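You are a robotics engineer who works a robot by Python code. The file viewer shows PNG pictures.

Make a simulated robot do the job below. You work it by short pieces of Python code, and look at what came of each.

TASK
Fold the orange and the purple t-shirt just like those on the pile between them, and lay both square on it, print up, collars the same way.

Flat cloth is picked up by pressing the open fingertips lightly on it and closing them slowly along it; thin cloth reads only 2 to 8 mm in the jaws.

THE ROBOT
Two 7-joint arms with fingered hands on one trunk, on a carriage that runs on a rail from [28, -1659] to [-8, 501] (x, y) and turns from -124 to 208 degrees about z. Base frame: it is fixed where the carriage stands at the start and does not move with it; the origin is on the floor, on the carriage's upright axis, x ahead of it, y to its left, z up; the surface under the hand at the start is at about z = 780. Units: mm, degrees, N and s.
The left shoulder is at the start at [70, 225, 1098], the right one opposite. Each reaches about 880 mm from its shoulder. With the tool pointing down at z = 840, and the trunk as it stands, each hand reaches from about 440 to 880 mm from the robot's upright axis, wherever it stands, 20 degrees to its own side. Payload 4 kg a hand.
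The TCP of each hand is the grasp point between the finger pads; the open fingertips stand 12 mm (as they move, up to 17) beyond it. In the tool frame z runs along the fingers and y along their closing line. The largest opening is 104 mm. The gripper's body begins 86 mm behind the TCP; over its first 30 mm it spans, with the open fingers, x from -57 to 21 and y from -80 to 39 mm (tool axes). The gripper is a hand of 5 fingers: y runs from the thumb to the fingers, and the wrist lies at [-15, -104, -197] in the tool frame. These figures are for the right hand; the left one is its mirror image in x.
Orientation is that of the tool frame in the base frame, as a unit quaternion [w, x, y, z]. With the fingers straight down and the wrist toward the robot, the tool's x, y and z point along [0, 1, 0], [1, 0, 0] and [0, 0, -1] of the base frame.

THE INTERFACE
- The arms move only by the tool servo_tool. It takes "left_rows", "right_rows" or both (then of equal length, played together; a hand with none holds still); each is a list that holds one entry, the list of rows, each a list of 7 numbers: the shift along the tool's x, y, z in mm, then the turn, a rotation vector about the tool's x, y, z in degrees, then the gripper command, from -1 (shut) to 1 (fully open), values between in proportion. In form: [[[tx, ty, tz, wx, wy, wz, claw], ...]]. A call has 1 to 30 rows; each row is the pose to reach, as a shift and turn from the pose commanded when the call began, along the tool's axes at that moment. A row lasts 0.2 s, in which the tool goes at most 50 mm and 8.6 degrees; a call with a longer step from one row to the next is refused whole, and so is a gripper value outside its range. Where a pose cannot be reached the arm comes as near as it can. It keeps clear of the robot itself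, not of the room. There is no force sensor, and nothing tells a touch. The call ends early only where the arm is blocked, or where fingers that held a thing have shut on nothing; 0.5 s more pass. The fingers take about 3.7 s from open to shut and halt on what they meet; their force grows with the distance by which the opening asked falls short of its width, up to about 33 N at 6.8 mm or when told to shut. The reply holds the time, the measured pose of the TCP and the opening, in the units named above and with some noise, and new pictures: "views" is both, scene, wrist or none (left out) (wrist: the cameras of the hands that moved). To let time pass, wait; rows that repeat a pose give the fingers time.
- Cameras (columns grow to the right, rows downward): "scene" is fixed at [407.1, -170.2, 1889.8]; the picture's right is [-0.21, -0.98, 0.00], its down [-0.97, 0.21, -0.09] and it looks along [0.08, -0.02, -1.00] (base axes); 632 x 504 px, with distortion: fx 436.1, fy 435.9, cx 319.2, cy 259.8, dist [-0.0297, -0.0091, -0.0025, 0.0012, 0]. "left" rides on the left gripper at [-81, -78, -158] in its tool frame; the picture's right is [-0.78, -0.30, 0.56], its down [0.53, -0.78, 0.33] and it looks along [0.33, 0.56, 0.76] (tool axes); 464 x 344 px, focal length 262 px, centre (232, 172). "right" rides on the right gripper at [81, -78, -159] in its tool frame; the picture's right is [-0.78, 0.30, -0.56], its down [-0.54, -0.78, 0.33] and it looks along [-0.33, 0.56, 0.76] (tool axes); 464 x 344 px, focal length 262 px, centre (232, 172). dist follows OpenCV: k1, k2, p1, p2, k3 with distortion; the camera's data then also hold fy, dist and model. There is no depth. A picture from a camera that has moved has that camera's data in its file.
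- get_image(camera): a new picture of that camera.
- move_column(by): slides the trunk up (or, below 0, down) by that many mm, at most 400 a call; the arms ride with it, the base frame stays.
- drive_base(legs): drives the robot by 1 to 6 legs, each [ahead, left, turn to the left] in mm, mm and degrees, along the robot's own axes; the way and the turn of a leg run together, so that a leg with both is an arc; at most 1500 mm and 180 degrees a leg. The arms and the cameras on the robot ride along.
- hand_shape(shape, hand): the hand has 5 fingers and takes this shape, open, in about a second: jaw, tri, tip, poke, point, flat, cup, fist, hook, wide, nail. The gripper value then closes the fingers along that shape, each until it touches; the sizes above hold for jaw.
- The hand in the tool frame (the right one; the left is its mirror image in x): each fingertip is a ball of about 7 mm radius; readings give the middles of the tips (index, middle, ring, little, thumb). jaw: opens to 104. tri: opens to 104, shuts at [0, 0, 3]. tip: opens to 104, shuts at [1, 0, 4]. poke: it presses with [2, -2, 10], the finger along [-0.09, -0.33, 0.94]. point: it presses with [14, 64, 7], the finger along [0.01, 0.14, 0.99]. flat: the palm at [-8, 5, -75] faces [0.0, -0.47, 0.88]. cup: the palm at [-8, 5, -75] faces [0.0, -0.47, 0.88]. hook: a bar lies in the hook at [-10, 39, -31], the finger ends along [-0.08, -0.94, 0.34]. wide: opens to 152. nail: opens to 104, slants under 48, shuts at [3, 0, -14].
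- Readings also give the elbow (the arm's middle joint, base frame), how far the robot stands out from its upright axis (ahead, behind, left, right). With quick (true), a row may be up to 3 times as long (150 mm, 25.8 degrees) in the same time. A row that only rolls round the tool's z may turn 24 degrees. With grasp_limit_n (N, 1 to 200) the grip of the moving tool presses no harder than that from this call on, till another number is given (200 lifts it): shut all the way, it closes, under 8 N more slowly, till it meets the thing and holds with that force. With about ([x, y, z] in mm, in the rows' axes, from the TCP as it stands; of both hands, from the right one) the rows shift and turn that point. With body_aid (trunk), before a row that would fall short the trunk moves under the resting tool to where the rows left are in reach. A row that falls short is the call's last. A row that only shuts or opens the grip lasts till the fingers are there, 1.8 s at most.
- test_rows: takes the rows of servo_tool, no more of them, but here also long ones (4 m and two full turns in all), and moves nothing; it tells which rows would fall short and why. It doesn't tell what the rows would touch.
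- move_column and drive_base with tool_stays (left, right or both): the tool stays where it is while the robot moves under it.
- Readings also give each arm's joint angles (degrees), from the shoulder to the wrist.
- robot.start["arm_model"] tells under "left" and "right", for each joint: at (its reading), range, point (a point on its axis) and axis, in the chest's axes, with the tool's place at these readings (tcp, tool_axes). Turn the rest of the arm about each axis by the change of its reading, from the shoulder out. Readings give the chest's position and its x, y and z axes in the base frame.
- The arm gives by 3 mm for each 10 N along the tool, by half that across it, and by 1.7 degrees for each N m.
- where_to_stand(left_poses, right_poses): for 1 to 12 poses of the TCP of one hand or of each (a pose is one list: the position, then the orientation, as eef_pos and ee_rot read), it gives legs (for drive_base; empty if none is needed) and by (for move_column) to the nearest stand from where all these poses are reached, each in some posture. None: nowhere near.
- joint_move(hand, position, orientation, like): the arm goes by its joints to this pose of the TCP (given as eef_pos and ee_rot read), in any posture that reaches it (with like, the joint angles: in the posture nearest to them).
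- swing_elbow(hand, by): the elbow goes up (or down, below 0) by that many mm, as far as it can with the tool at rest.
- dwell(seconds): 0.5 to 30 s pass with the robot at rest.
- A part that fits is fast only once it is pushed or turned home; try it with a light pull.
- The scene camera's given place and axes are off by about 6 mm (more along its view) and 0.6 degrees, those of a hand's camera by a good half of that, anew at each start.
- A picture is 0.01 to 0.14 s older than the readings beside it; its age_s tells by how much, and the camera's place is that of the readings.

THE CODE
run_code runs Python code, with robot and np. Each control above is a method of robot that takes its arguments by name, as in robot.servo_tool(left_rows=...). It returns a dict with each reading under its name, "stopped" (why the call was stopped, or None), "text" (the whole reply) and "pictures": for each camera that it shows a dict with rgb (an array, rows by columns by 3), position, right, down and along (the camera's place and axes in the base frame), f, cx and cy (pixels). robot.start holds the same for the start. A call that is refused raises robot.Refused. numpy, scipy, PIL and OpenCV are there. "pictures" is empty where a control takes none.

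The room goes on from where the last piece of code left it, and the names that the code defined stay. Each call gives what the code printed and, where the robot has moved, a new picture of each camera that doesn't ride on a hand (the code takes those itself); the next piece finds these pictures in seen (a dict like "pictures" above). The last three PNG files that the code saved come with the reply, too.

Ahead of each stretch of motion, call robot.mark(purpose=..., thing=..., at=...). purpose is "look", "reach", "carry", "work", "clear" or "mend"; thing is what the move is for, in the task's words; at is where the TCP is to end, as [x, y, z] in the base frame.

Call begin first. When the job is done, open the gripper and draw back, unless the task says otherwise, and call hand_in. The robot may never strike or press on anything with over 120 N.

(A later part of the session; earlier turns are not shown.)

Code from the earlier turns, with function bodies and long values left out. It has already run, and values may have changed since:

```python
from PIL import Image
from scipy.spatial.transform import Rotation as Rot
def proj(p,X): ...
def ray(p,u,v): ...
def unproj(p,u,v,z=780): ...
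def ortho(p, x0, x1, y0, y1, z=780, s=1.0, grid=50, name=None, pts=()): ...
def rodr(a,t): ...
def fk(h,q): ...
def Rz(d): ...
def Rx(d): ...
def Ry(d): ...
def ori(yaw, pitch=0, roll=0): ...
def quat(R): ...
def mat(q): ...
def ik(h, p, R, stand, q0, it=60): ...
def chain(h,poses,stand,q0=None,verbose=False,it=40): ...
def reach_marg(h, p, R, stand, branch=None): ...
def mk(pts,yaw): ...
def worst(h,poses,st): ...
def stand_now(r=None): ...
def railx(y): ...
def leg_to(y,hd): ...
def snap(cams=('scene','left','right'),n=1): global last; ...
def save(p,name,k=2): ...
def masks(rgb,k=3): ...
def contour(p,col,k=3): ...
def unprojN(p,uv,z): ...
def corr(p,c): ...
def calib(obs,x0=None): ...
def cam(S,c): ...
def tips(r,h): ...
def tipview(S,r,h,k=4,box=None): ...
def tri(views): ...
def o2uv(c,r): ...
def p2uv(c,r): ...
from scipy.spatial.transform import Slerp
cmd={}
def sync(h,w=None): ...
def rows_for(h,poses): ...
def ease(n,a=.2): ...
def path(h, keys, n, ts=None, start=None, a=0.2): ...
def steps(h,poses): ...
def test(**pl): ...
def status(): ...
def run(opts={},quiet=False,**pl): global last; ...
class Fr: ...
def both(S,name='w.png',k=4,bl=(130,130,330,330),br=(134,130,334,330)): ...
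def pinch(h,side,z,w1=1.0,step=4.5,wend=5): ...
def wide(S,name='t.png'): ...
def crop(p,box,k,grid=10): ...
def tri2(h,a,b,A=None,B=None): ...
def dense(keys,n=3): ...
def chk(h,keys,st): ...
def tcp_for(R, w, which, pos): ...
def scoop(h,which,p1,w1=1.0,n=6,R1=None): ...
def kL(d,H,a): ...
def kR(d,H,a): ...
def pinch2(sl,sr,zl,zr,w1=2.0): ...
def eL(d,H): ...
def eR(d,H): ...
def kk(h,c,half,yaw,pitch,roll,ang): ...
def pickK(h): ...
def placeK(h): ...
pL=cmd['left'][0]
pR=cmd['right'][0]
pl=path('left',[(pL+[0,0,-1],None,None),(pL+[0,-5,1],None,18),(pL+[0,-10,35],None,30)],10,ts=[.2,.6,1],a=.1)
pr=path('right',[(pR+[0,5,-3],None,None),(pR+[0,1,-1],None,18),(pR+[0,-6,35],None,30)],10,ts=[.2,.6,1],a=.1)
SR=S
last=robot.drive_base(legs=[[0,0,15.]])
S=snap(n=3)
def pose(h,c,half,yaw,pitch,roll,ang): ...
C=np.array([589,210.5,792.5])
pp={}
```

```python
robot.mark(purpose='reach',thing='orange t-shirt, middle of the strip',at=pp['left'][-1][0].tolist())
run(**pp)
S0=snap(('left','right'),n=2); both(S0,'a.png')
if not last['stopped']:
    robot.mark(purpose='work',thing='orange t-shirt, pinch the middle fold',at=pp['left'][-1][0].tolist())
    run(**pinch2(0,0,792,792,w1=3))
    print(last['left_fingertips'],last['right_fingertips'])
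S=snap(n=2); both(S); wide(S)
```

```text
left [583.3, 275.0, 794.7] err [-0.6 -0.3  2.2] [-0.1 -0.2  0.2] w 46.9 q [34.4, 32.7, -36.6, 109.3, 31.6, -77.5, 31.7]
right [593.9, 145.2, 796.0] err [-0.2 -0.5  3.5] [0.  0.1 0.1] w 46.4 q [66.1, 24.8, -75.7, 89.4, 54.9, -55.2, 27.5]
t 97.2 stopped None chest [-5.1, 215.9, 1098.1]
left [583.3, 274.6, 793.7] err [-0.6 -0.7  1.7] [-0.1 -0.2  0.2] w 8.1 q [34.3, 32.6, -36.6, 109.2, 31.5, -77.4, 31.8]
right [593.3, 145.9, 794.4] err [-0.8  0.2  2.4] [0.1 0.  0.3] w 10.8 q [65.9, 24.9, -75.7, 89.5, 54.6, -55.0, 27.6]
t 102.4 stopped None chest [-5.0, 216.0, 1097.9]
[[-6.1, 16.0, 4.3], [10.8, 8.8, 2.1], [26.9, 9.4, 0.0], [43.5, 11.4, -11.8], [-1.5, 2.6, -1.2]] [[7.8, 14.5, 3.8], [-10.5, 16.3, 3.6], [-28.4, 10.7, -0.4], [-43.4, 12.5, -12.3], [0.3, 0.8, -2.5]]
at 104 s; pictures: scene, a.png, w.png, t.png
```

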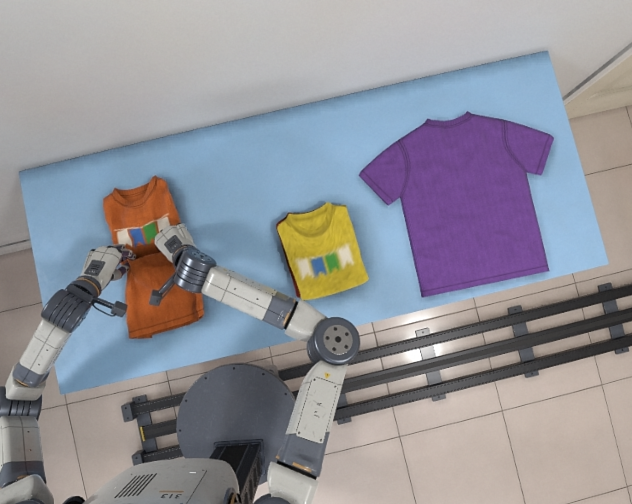

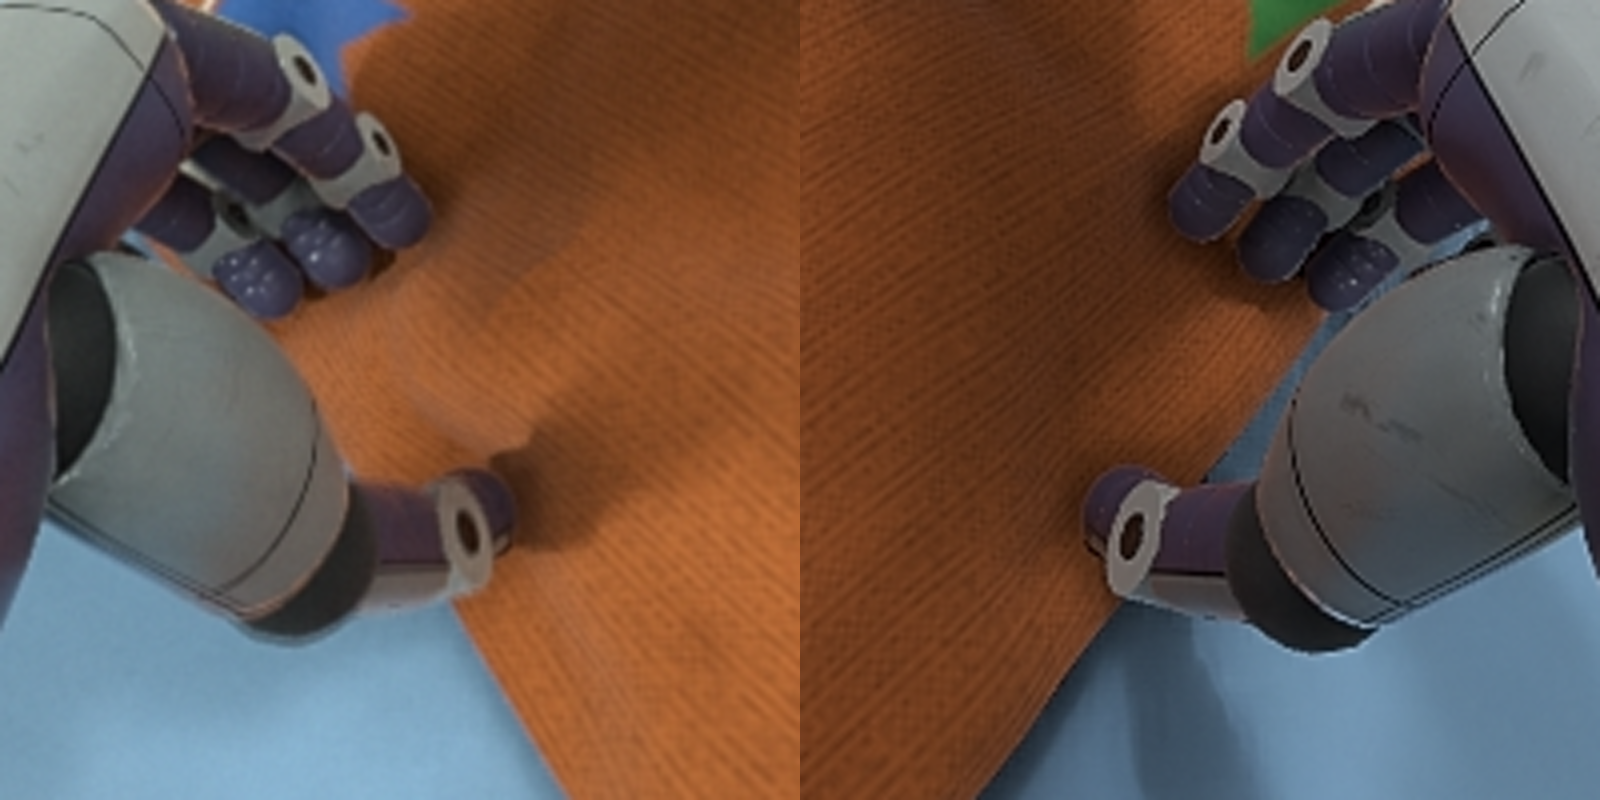

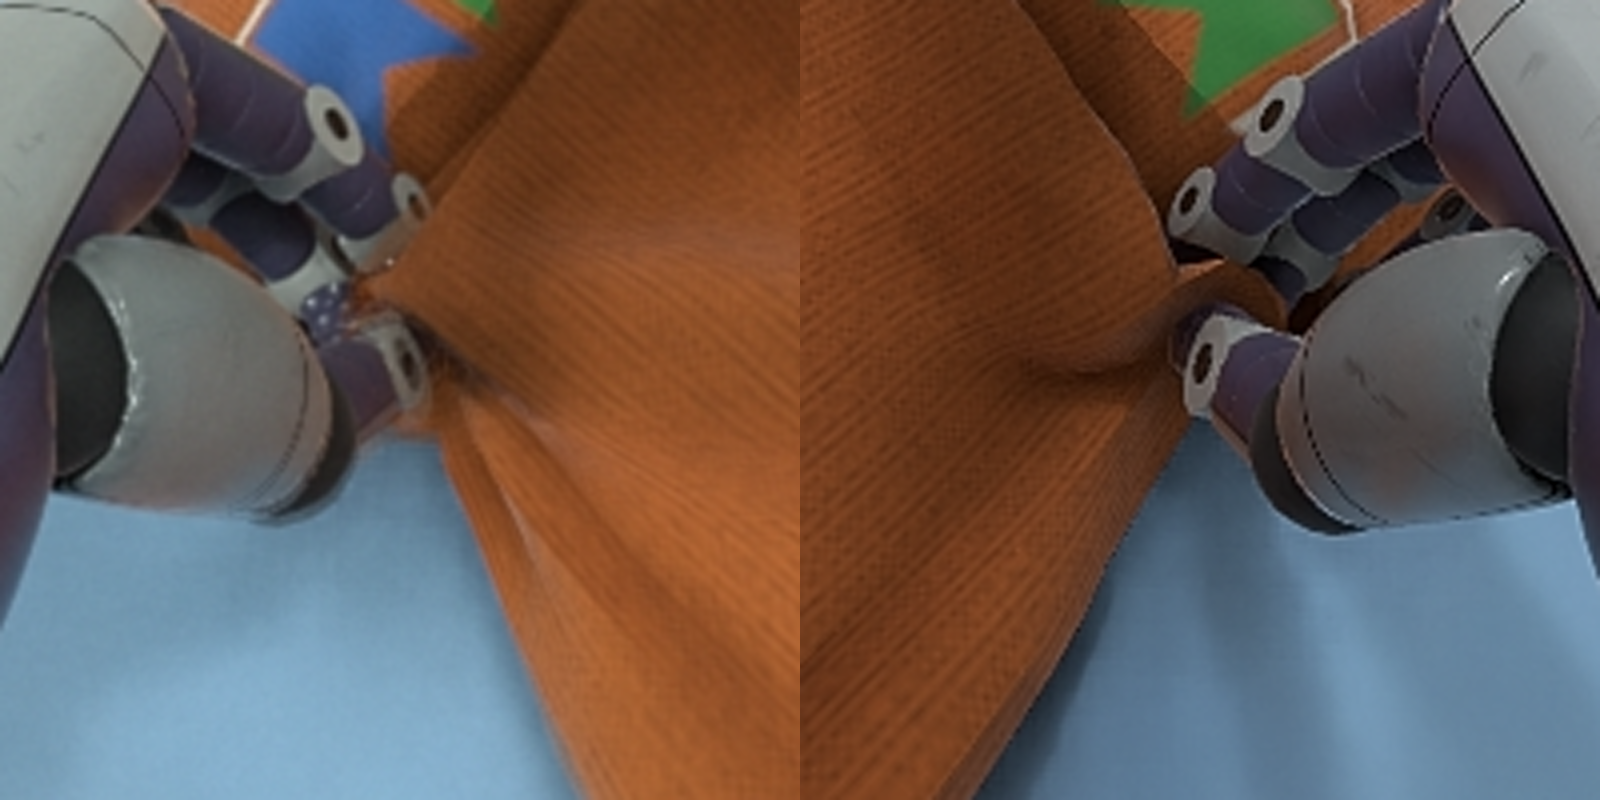

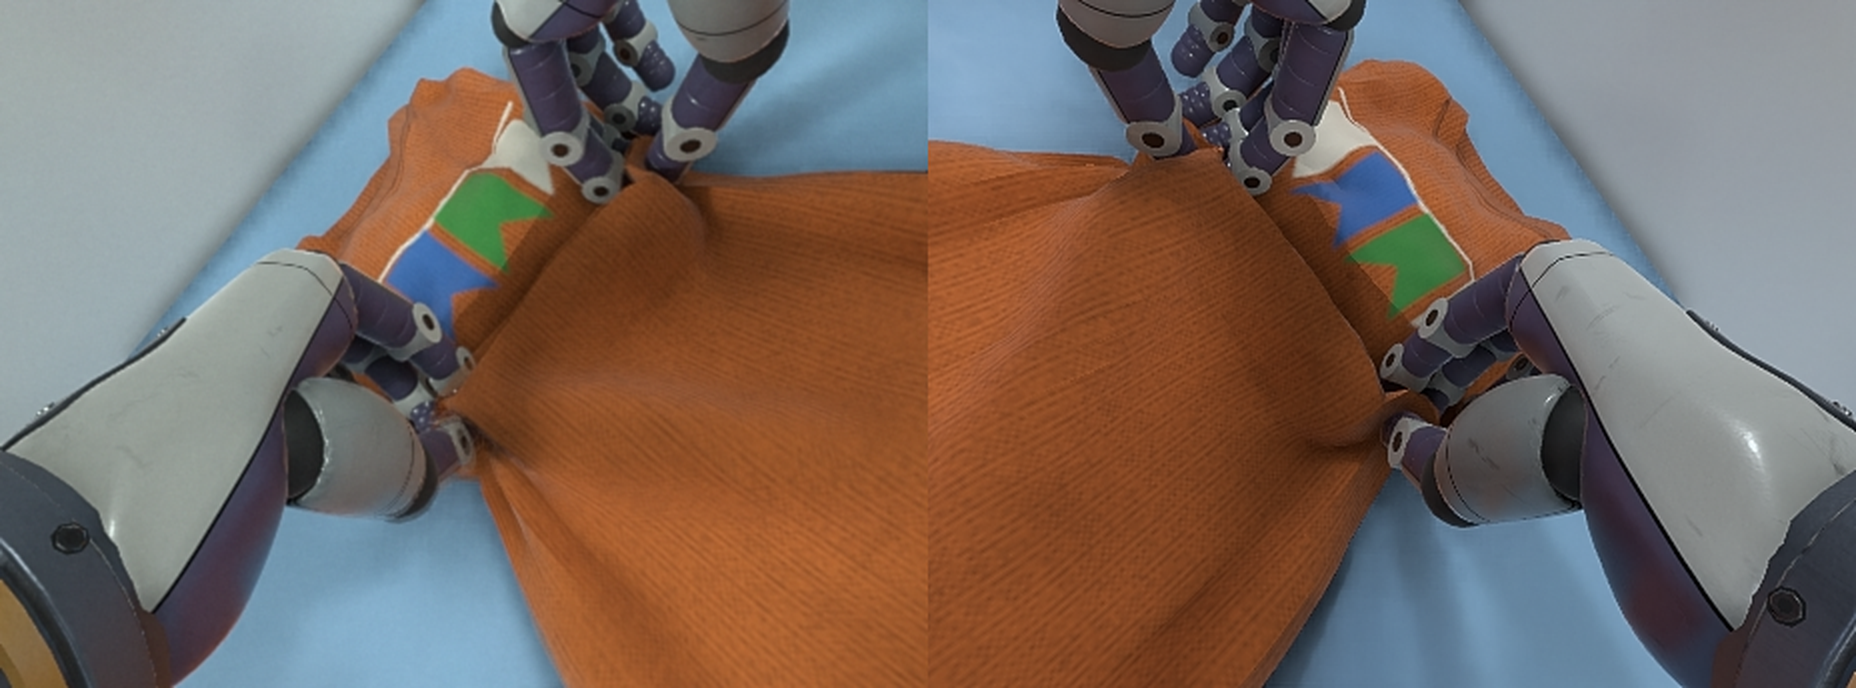

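```python
pp={}
for h in ['left','right']:
    k=[pose(h,[603,211.5,822],68,24,-3,6,4.5),pose(h,[660,216,890],70,21,-3,8,4.5),pose(h,[672,217,925],70,21,-3,8,4.5)]
    pp[h]=path(h,[(p,R,None) for p,R in k],13)
r=test(**pp)
if 'short' not in r['text']:
    robot.mark(purpose='carry',thing='orange t-shirt, halved, onto the pile',at=pose('left',[412,-213,838],70,21,-28,8,5)[0].tolist())
    run(**pp)
S=snap(n=2); wide(S)
ortho(cam(S,'scene'),330,910,-60,560,z=792,s=1.8,name='o.png',pts=[last['left_eef_pos'],last['right_eef_pos']]);
```

```text
left steps (np.float64(15.6), np.float64(1.1))
right steps (np.float64(15.6), np.float64(1.1))
every row is in reach
left fingertips at the last pose, as now bent (base frame): [[676.0, 276.0, 923.0], [679.0, 294.0, 921.0], [680.0, 310.0, 922.0], [686.0, 327.0, 931.0], [666.0, 288.0, 925.0]]
right fingertips at the last pose, as now bent (base frame): [[686.0, 159.0, 923.0], [696.0, 144.0, 920.0], [696.0, 125.0, 921.0], [704.0, 111.0, 931.0], [681.0, 145.0, 926.0]]
left [666.6, 286.2, 925.2] err [ 0.1 -0.6  0.2] [-0.2  0.1  0.2] w 0.2 q [54.2, 27.7, -31.1, 94.7, 41.4, -87.5, 28.4]
right [677.2, 147.4, 924.7] err [-0.3  0.2 -0.3] [-0.3  0.3  0.1] w 4.8 q [79.7, 15.3, -68.8, 69.4, 68.9, -63.3, 19.6]
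t 107.4 stopped None chest [-3.9, 216.0, 1097.1]
at 108 s; pictures: scene, t.png, o.png
```

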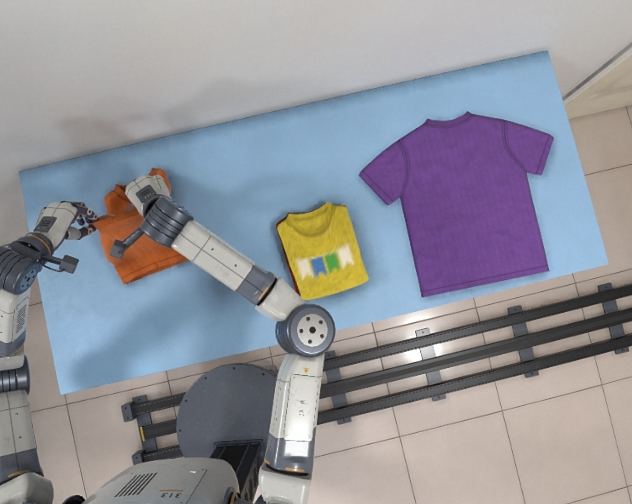

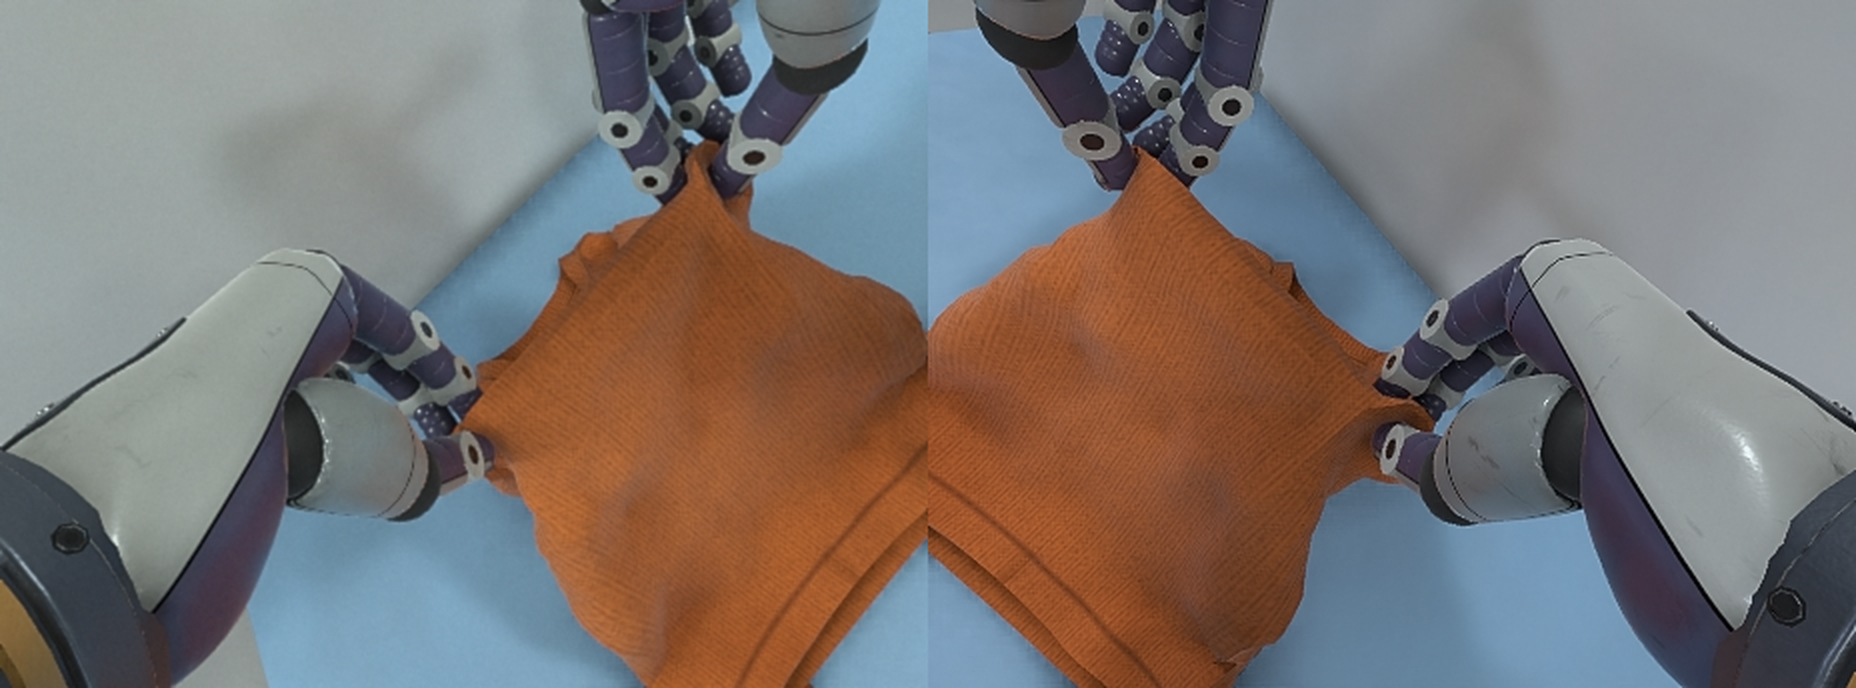

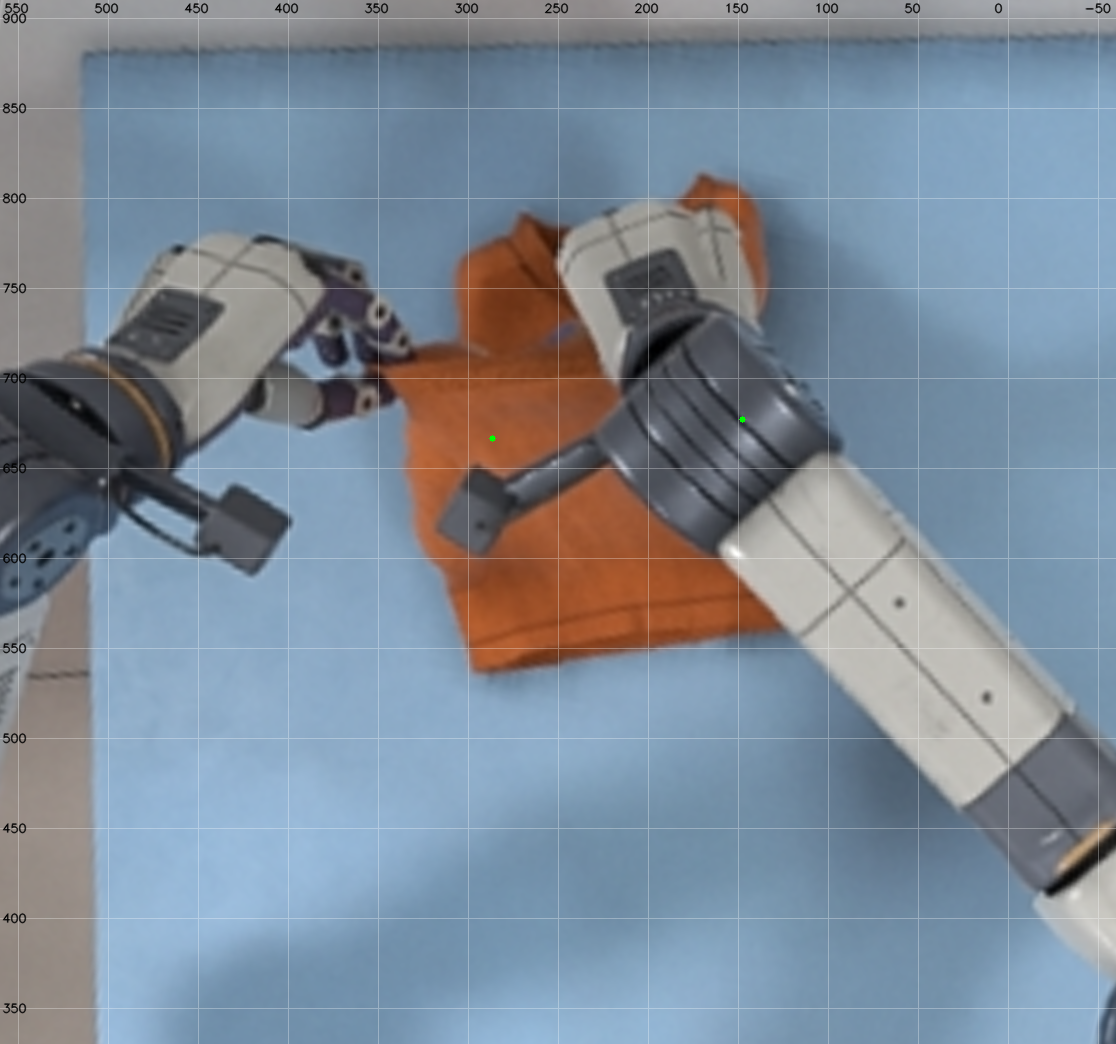

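```python
print(last['left_fingertips'],last['right_fingertips'])
Image.fromarray(np.hstack([crop(S['right'],(40,40,170,170),6),crop(S['left'],(190,160,320,290),6)])).save('a.png')
Image.fromarray(crop(S['scene'],(70,160,200,290),7)).save('b.png')
```

```text
[[-5.9, 10.0, 4.5], [10.7, 9.2, 3.0], [27.2, 4.0, -0.1], [41.6, 4.8, -12.1], [0.6, -6.8, 3.2]] [[5.7, 11.8, 3.7], [-11.3, 13.1, 4.9], [-27.8, 6.2, -0.2], [-42.3, 8.3, -13.3], [-1.6, -1.1, -0.1]]
at 108 s; pictures: a.png, b.png
```

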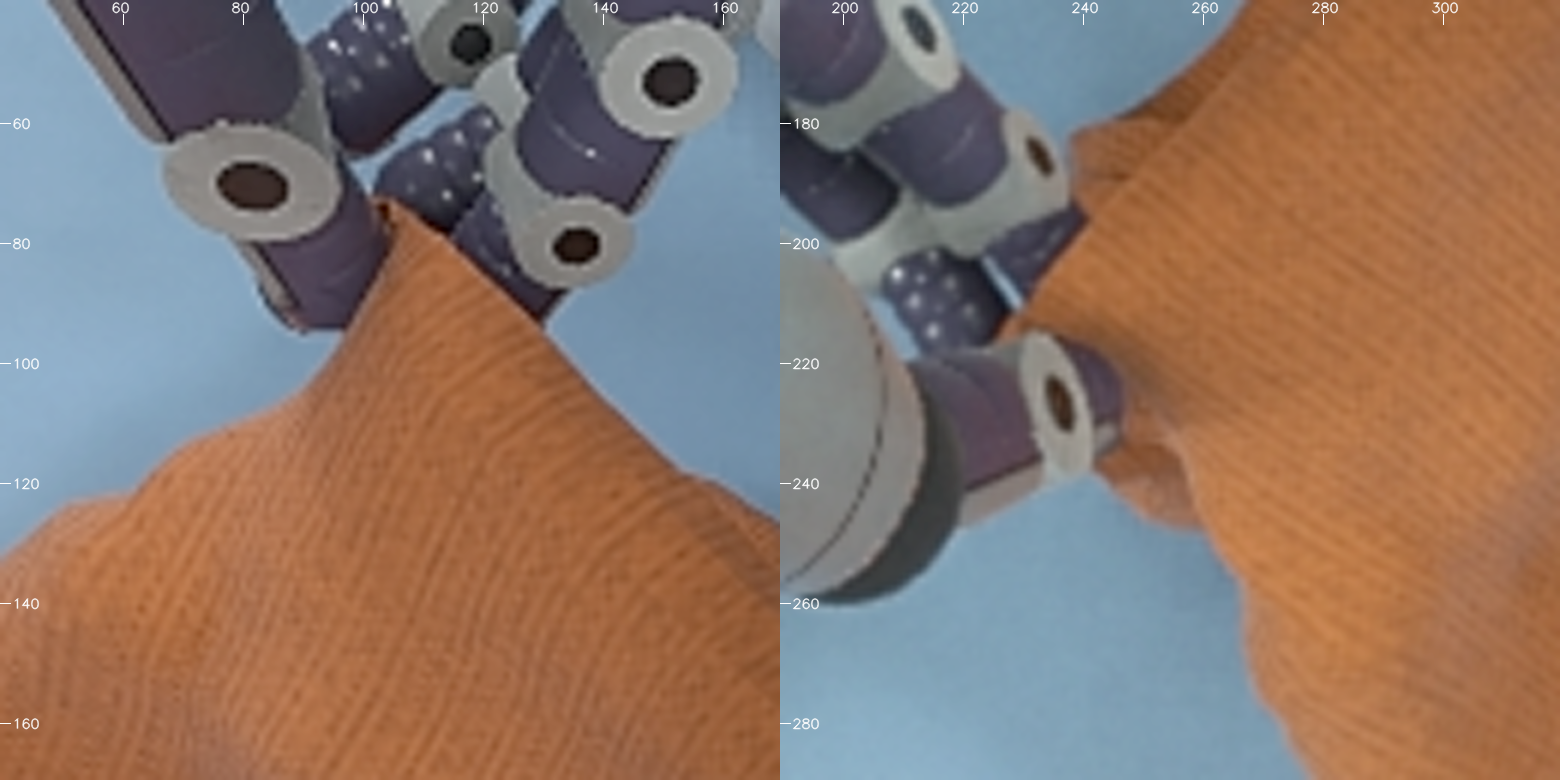

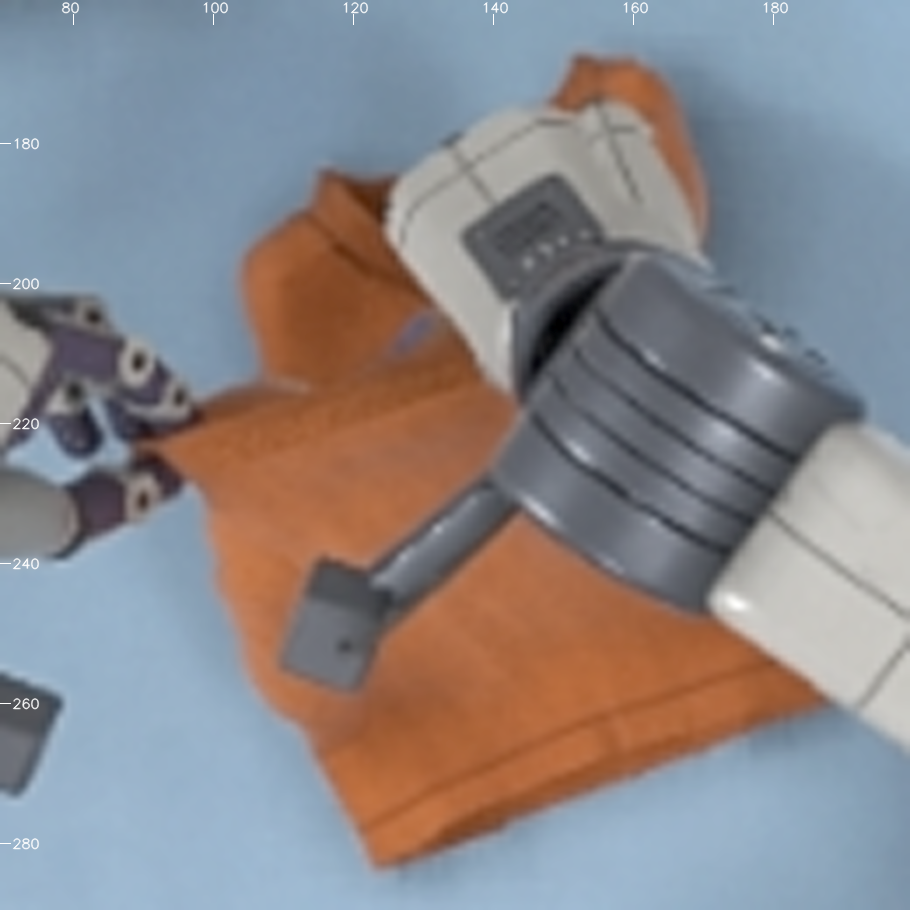

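```python
pp={}
for h in ['left','right']:
    p,R=pose(h,[672,217,925],68,21,-3,8,4.5); pp[h]=[(p,R,0.0)]*3
run(opts=dict(grasp_limit_n=15),**pp); print(last['left_fingertips'],last['right_fingertips'])
last=robot.move_column(by=140.); sync('left'); sync('right'); status()
S=snap(n=2); wide(S)
Image.fromarray(crop(S['scene'],(20,140,220,340),5)).save('b.png')
```

```text
left [666.2, 284.2, 924.7] err [-0.5 -0.6 -0.3] [-0.2  0.1  0.2] w 0.0 q [54.2, 27.5, -31.3, 94.8, 41.2, -87.5, 28.6]
right [677.4, 148.3, 924.3] err [ 0.1 -0.9 -0.7] [-0.3  0.3 -0. ] w 3.5 q [79.7, 15.2, -68.8, 69.3, 68.8, -63.3, 19.7]
t 108.6 stopped None chest [-4.0, 215.9, 1097.1]
[[-5.9, 10.0, 4.5], [11.5, 6.9, 4.0], [27.2, 4.0, -0.1], [41.6, 4.8, -12.1], [0.0, -3.1, 2.3]] [[6.3, 11.2, 4.0], [-11.1, 12.3, 3.9], [-27.8, 6.2, -0.2], [-42.3, 8.3, -13.3], [-0.4, -1.6, 0.7]]
left [667.2, 284.1, 1064.1] err [0. 0. 0.] [0. 0. 0.] w 0.0 q [54.3, 27.7, -31.7, 94.6, 41.4, -87.2, 28.8]
right [678.0, 148.9, 1063.3] err [0. 0. 0.] [0. 0. 0.] w 3.5 q [79.8, 15.2, -69.2, 69.2, 69.0, -63.0, 19.8]
t 111.4 stopped None chest [-3.4, 216.0, 1237.5]
at 113 s; pictures: scene, t.png, b.png
```

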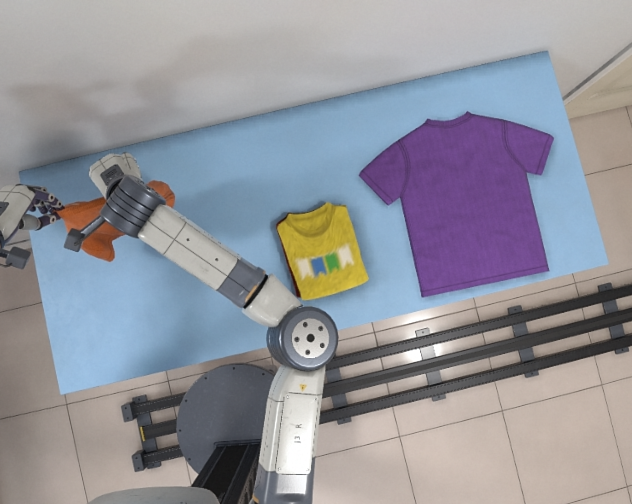

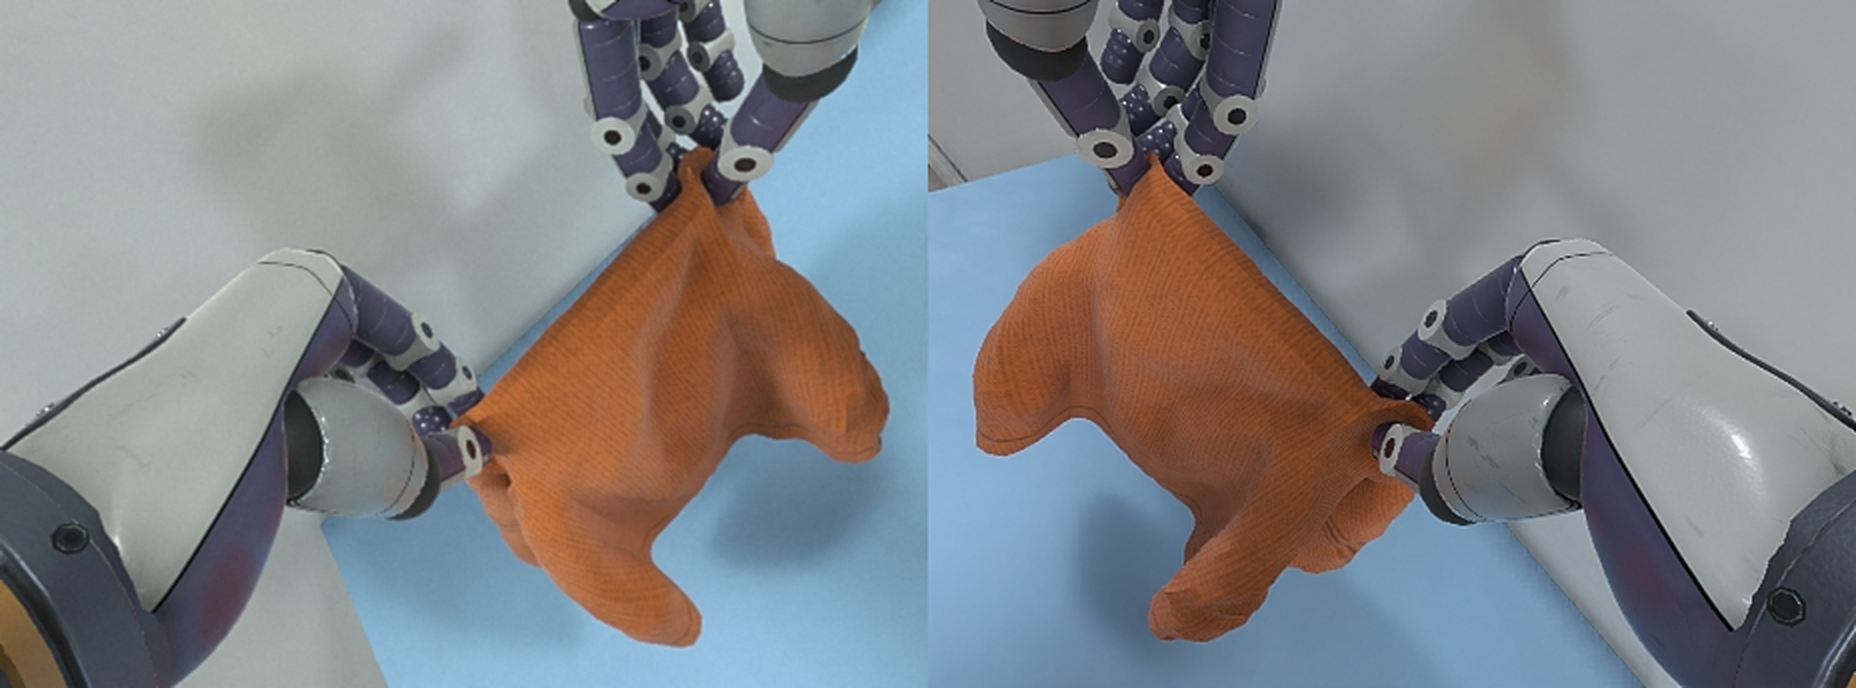

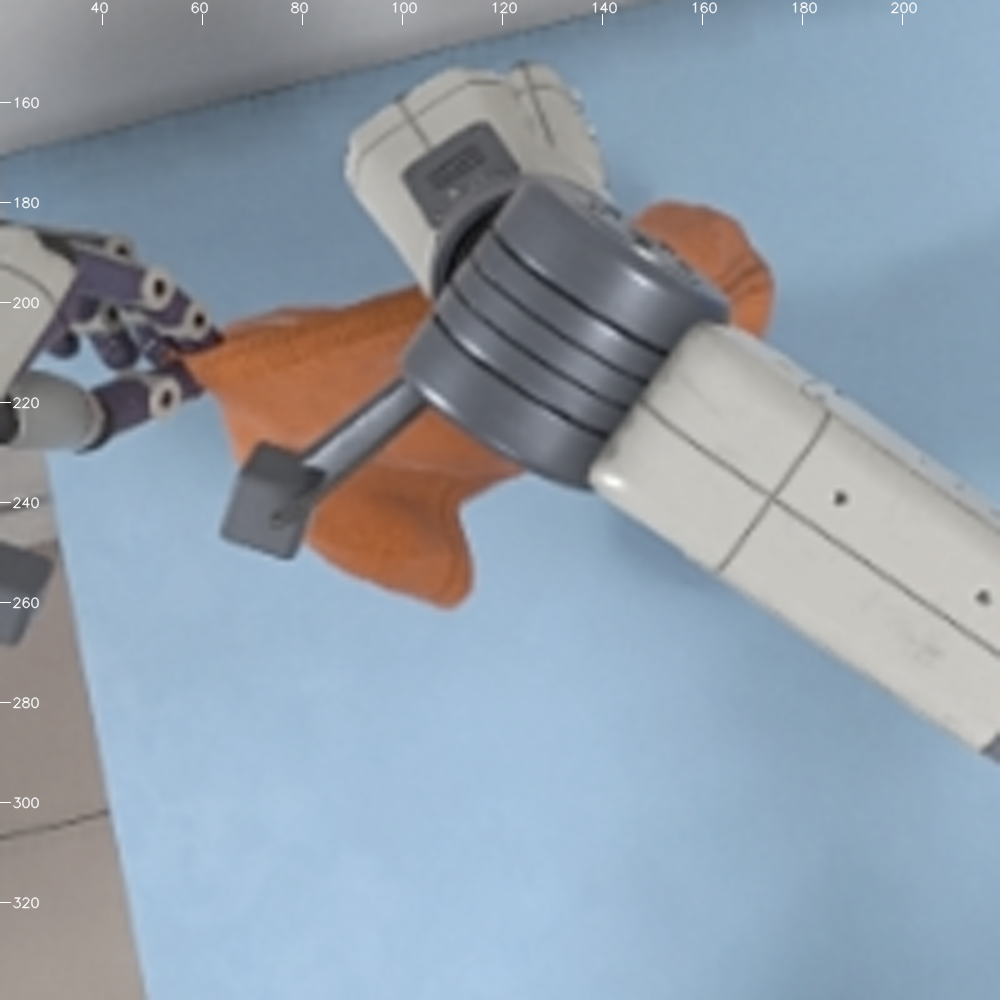

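```python
def st2(a,b,S_=None):
    S_=S_ or S; A=cam(S_,'left');B=cam(S_,'right'); p=tri([(A,a),(B,b)]); e=np.linalg.norm(proj(A,p)[0]-a)+np.linalg.norm(proj(B,p)[0]-b)
    return np.round(p,1),round(e,1)
print('left wing',st2((345,321),(30,226)),'right wing',st2((436,229),(122,319)))
print('notch L',st2((326,272),(80,209)),'notch R',st2((375,217),(133,263)))
print('scene left wing',tri([(cam(S,'scene'),(110,261)),(cam(S,'left'),(345,321))]))
Image.fromarray(np.hstack([crop(S['left'],(220,60,460,340),3.5),crop(S['right'],(10,60,250,340),3.5)])).save('a.png')
```

```text
left wing (array([587.7, 285.7, 845.6]), np.float64(0.4)) right wing (array([600.5, 129. , 844. ]), np.float64(3.6))
notch L (array([634.6, 262.9, 880.9]), np.float64(0.2)) notch R (array([644.7, 172.5, 877.6]), np.float64(2.1))
scene left wing [585.88251489 283.34868312 871.55123763]
at 113 s; pictures: a.png
```

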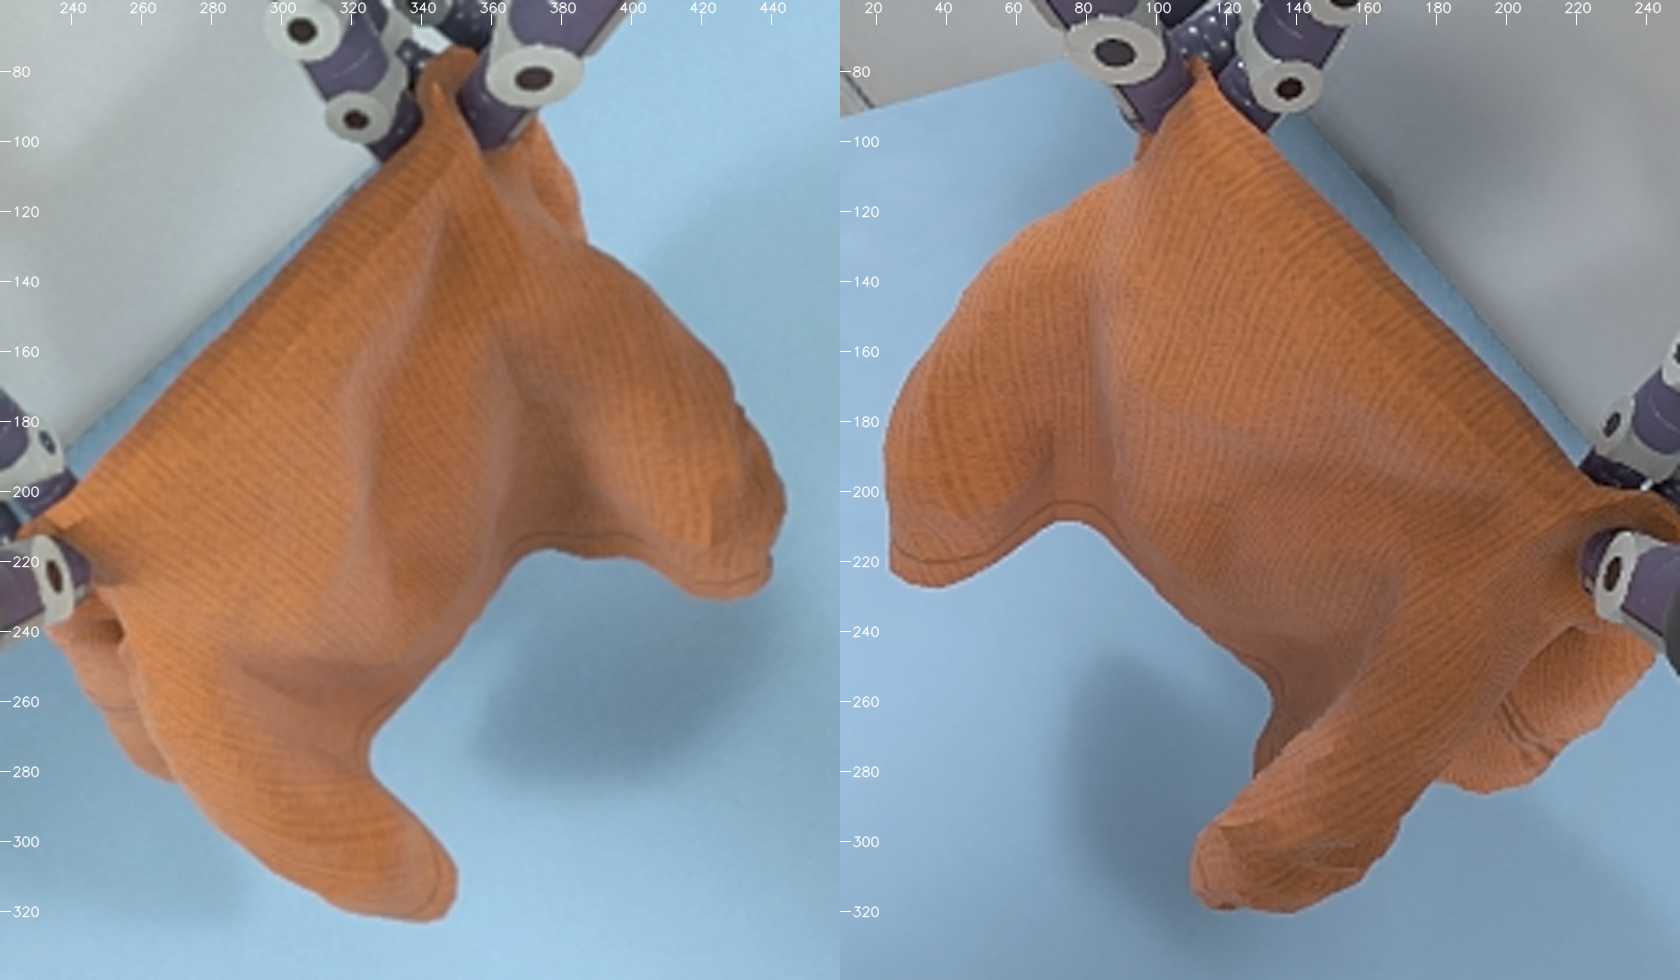

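```python
robot.mark(purpose='carry',thing='orange t-shirt, halved, onto the pile',at=pose('left',[412,-213,838],68,21,-28,8,5)[0].tolist())
last=robot.drive_base(legs=[leg_to(-165,stand_now()[2])]); sync('left'); sync('right'); status()
S=snap(n=2); wide(S)
def cy(x): return -213+(x-406)*np.tan(np.radians(5))
def layK(h,K): return [pose(h,[x,cy(x),z],68,21,pt,8,5)+(None,) for x,z,pt in K]
K1=[(745,1050,-3),(765,1015,-3),(735,975,-6),(660,935,-12),(575,895,-18)]
pp={h:path(h,layK(h,K1),24,a=.15) for h in ['left','right']}
r=test(**pp)
```

```text
left [674.0, -94.8, 1064.9] err [0. 0. 0.] [0. 0. 0.] w 0.0 q [54.4, 27.7, -31.6, 94.6, 41.4, -87.3, 28.8]
right [684.6, -230.1, 1064.9] err [0. 0. 0.] [0. 0. 0.] w 3.5 q [79.7, 15.3, -69.0, 69.5, 69.1, -62.9, 19.8]
t 116.2 stopped None chest [3.3, -163.9, 1237.5]
left steps (np.float64(20.5), np.float64(1.0))
right steps (np.float64(20.7), np.float64(1.1))
every row is in reach
left fingertips at the last pose, as now bent (base frame): [[577.0, -140.0, 895.0], [579.0, -123.0, 893.0], [581.0, -106.0, 893.0], [584.0, -90.0, 903.0], [567.0, -130.0, 892.0]]
right fingertips at the last pose, as now bent (base frame): [[589.0, -254.0, 896.0], [597.0, -270.0, 893.0], [599.0, -288.0, 893.0], [606.0, -303.0, 903.0], [580.0, -268.0, 893.0]]
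at 118 s; pictures: scene, t.png
```

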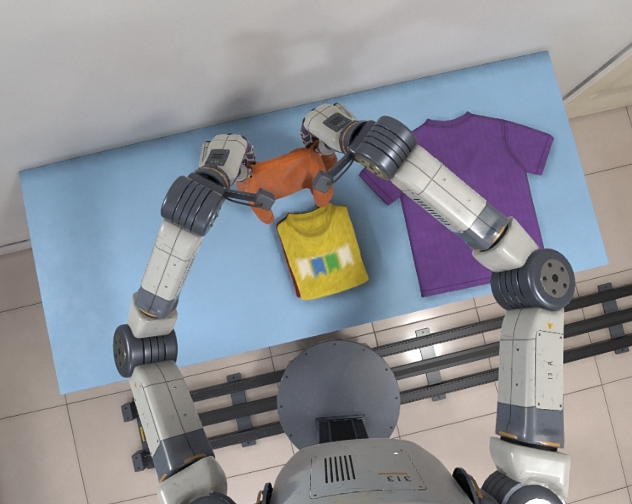

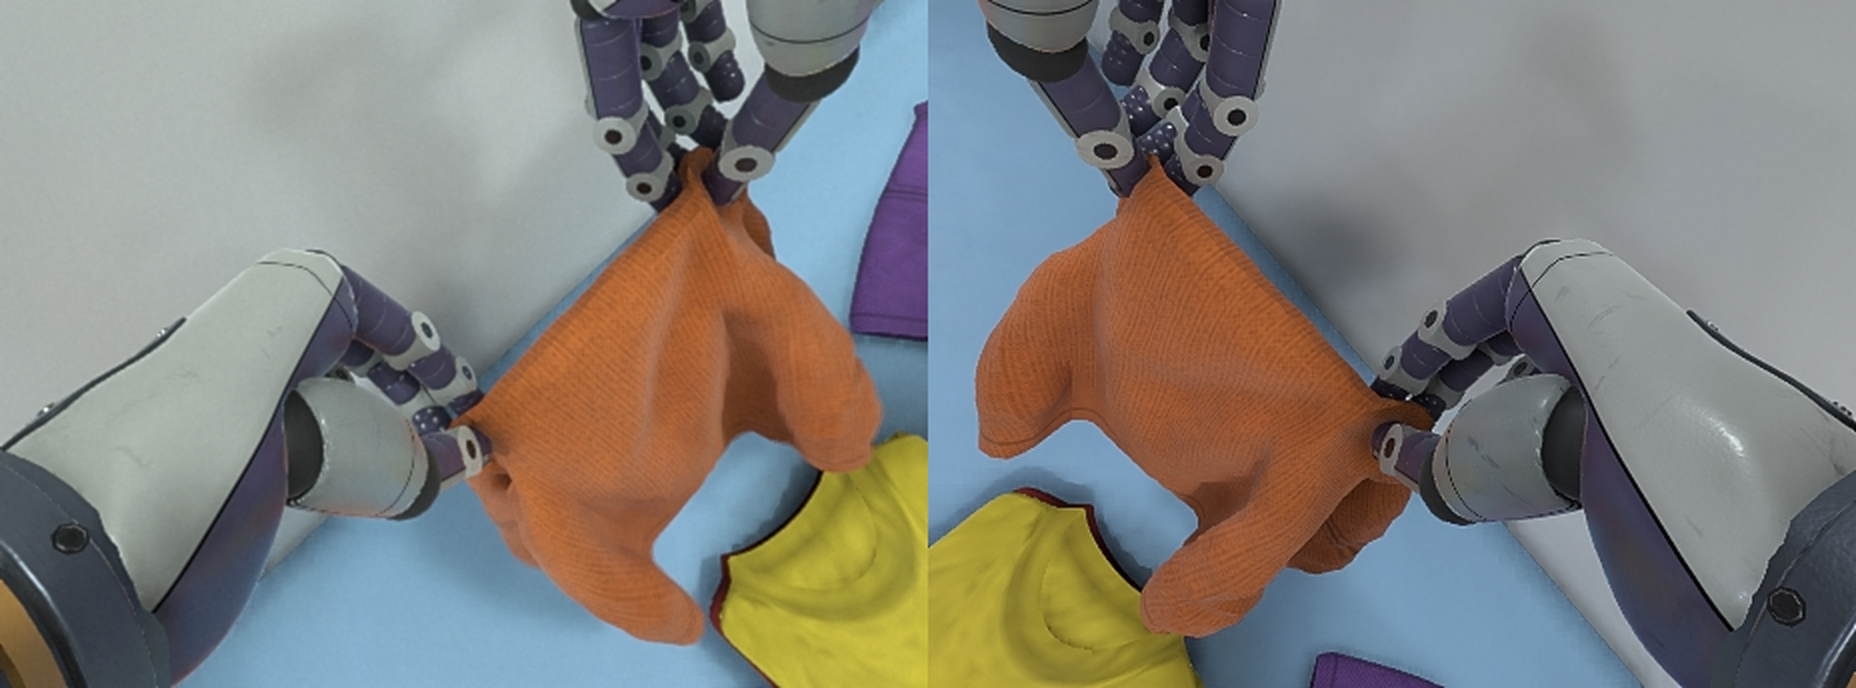

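```python
K1=[(770,1045,-14),(797,1004,-18),(735,999,-18),(660,986,-19),(590,948,-20),(540,900,-22)]
pp={h:path(h,layK(h,K1),27,a=.12) for h in ['left','right']}
r=test(**pp)
if 'short' not in r['text']:
    run(**pp)
S=snap(n=2); wide(S)
ortho(cam(S,'scene'),330,910,-480,100,z=810,s=1.8,name='o.png',pts=[last['left_eef_pos'],last['right_eef_pos']]);
```

```text
left steps (np.float64(25.5), np.float64(1.7))
right steps (np.float64(25.4), np.float64(1.7))
every row is in reach
left fingertips at the last pose, as now bent (base frame): [[542.0, -143.0, 901.0], [544.0, -126.0, 898.0], [546.0, -110.0, 898.0], [549.0, -93.0, 908.0], [532.0, -133.0, 897.0]]
right fingertips at the last pose, as now bent (base frame): [[554.0, -257.0, 902.0], [562.0, -273.0, 899.0], [564.0, -291.0, 899.0], [570.0, -307.0, 908.0], [545.0, -271.0, 898.0]]
left [533.7, -134.1, 899.7] err [-0.4 -0.6 -0.3] [ 0.2  0.  -0.3] w 0.0 q [11.0, 30.5, -35.1, 122.2, 1.6, -59.0, 43.6]
right [546.3, -269.6, 899.9] err [ 0.4 -0.6 -0.1] [-0.1 -0.  -0.2] w 3.5 q [41.2, 38.8, -63.9, 107.9, 27.3, -37.7, 38.7]
t 123.8 stopped None chest [3.1, -164.5, 1237.2]
at 124 s; pictures: scene, t.png, o.png
```

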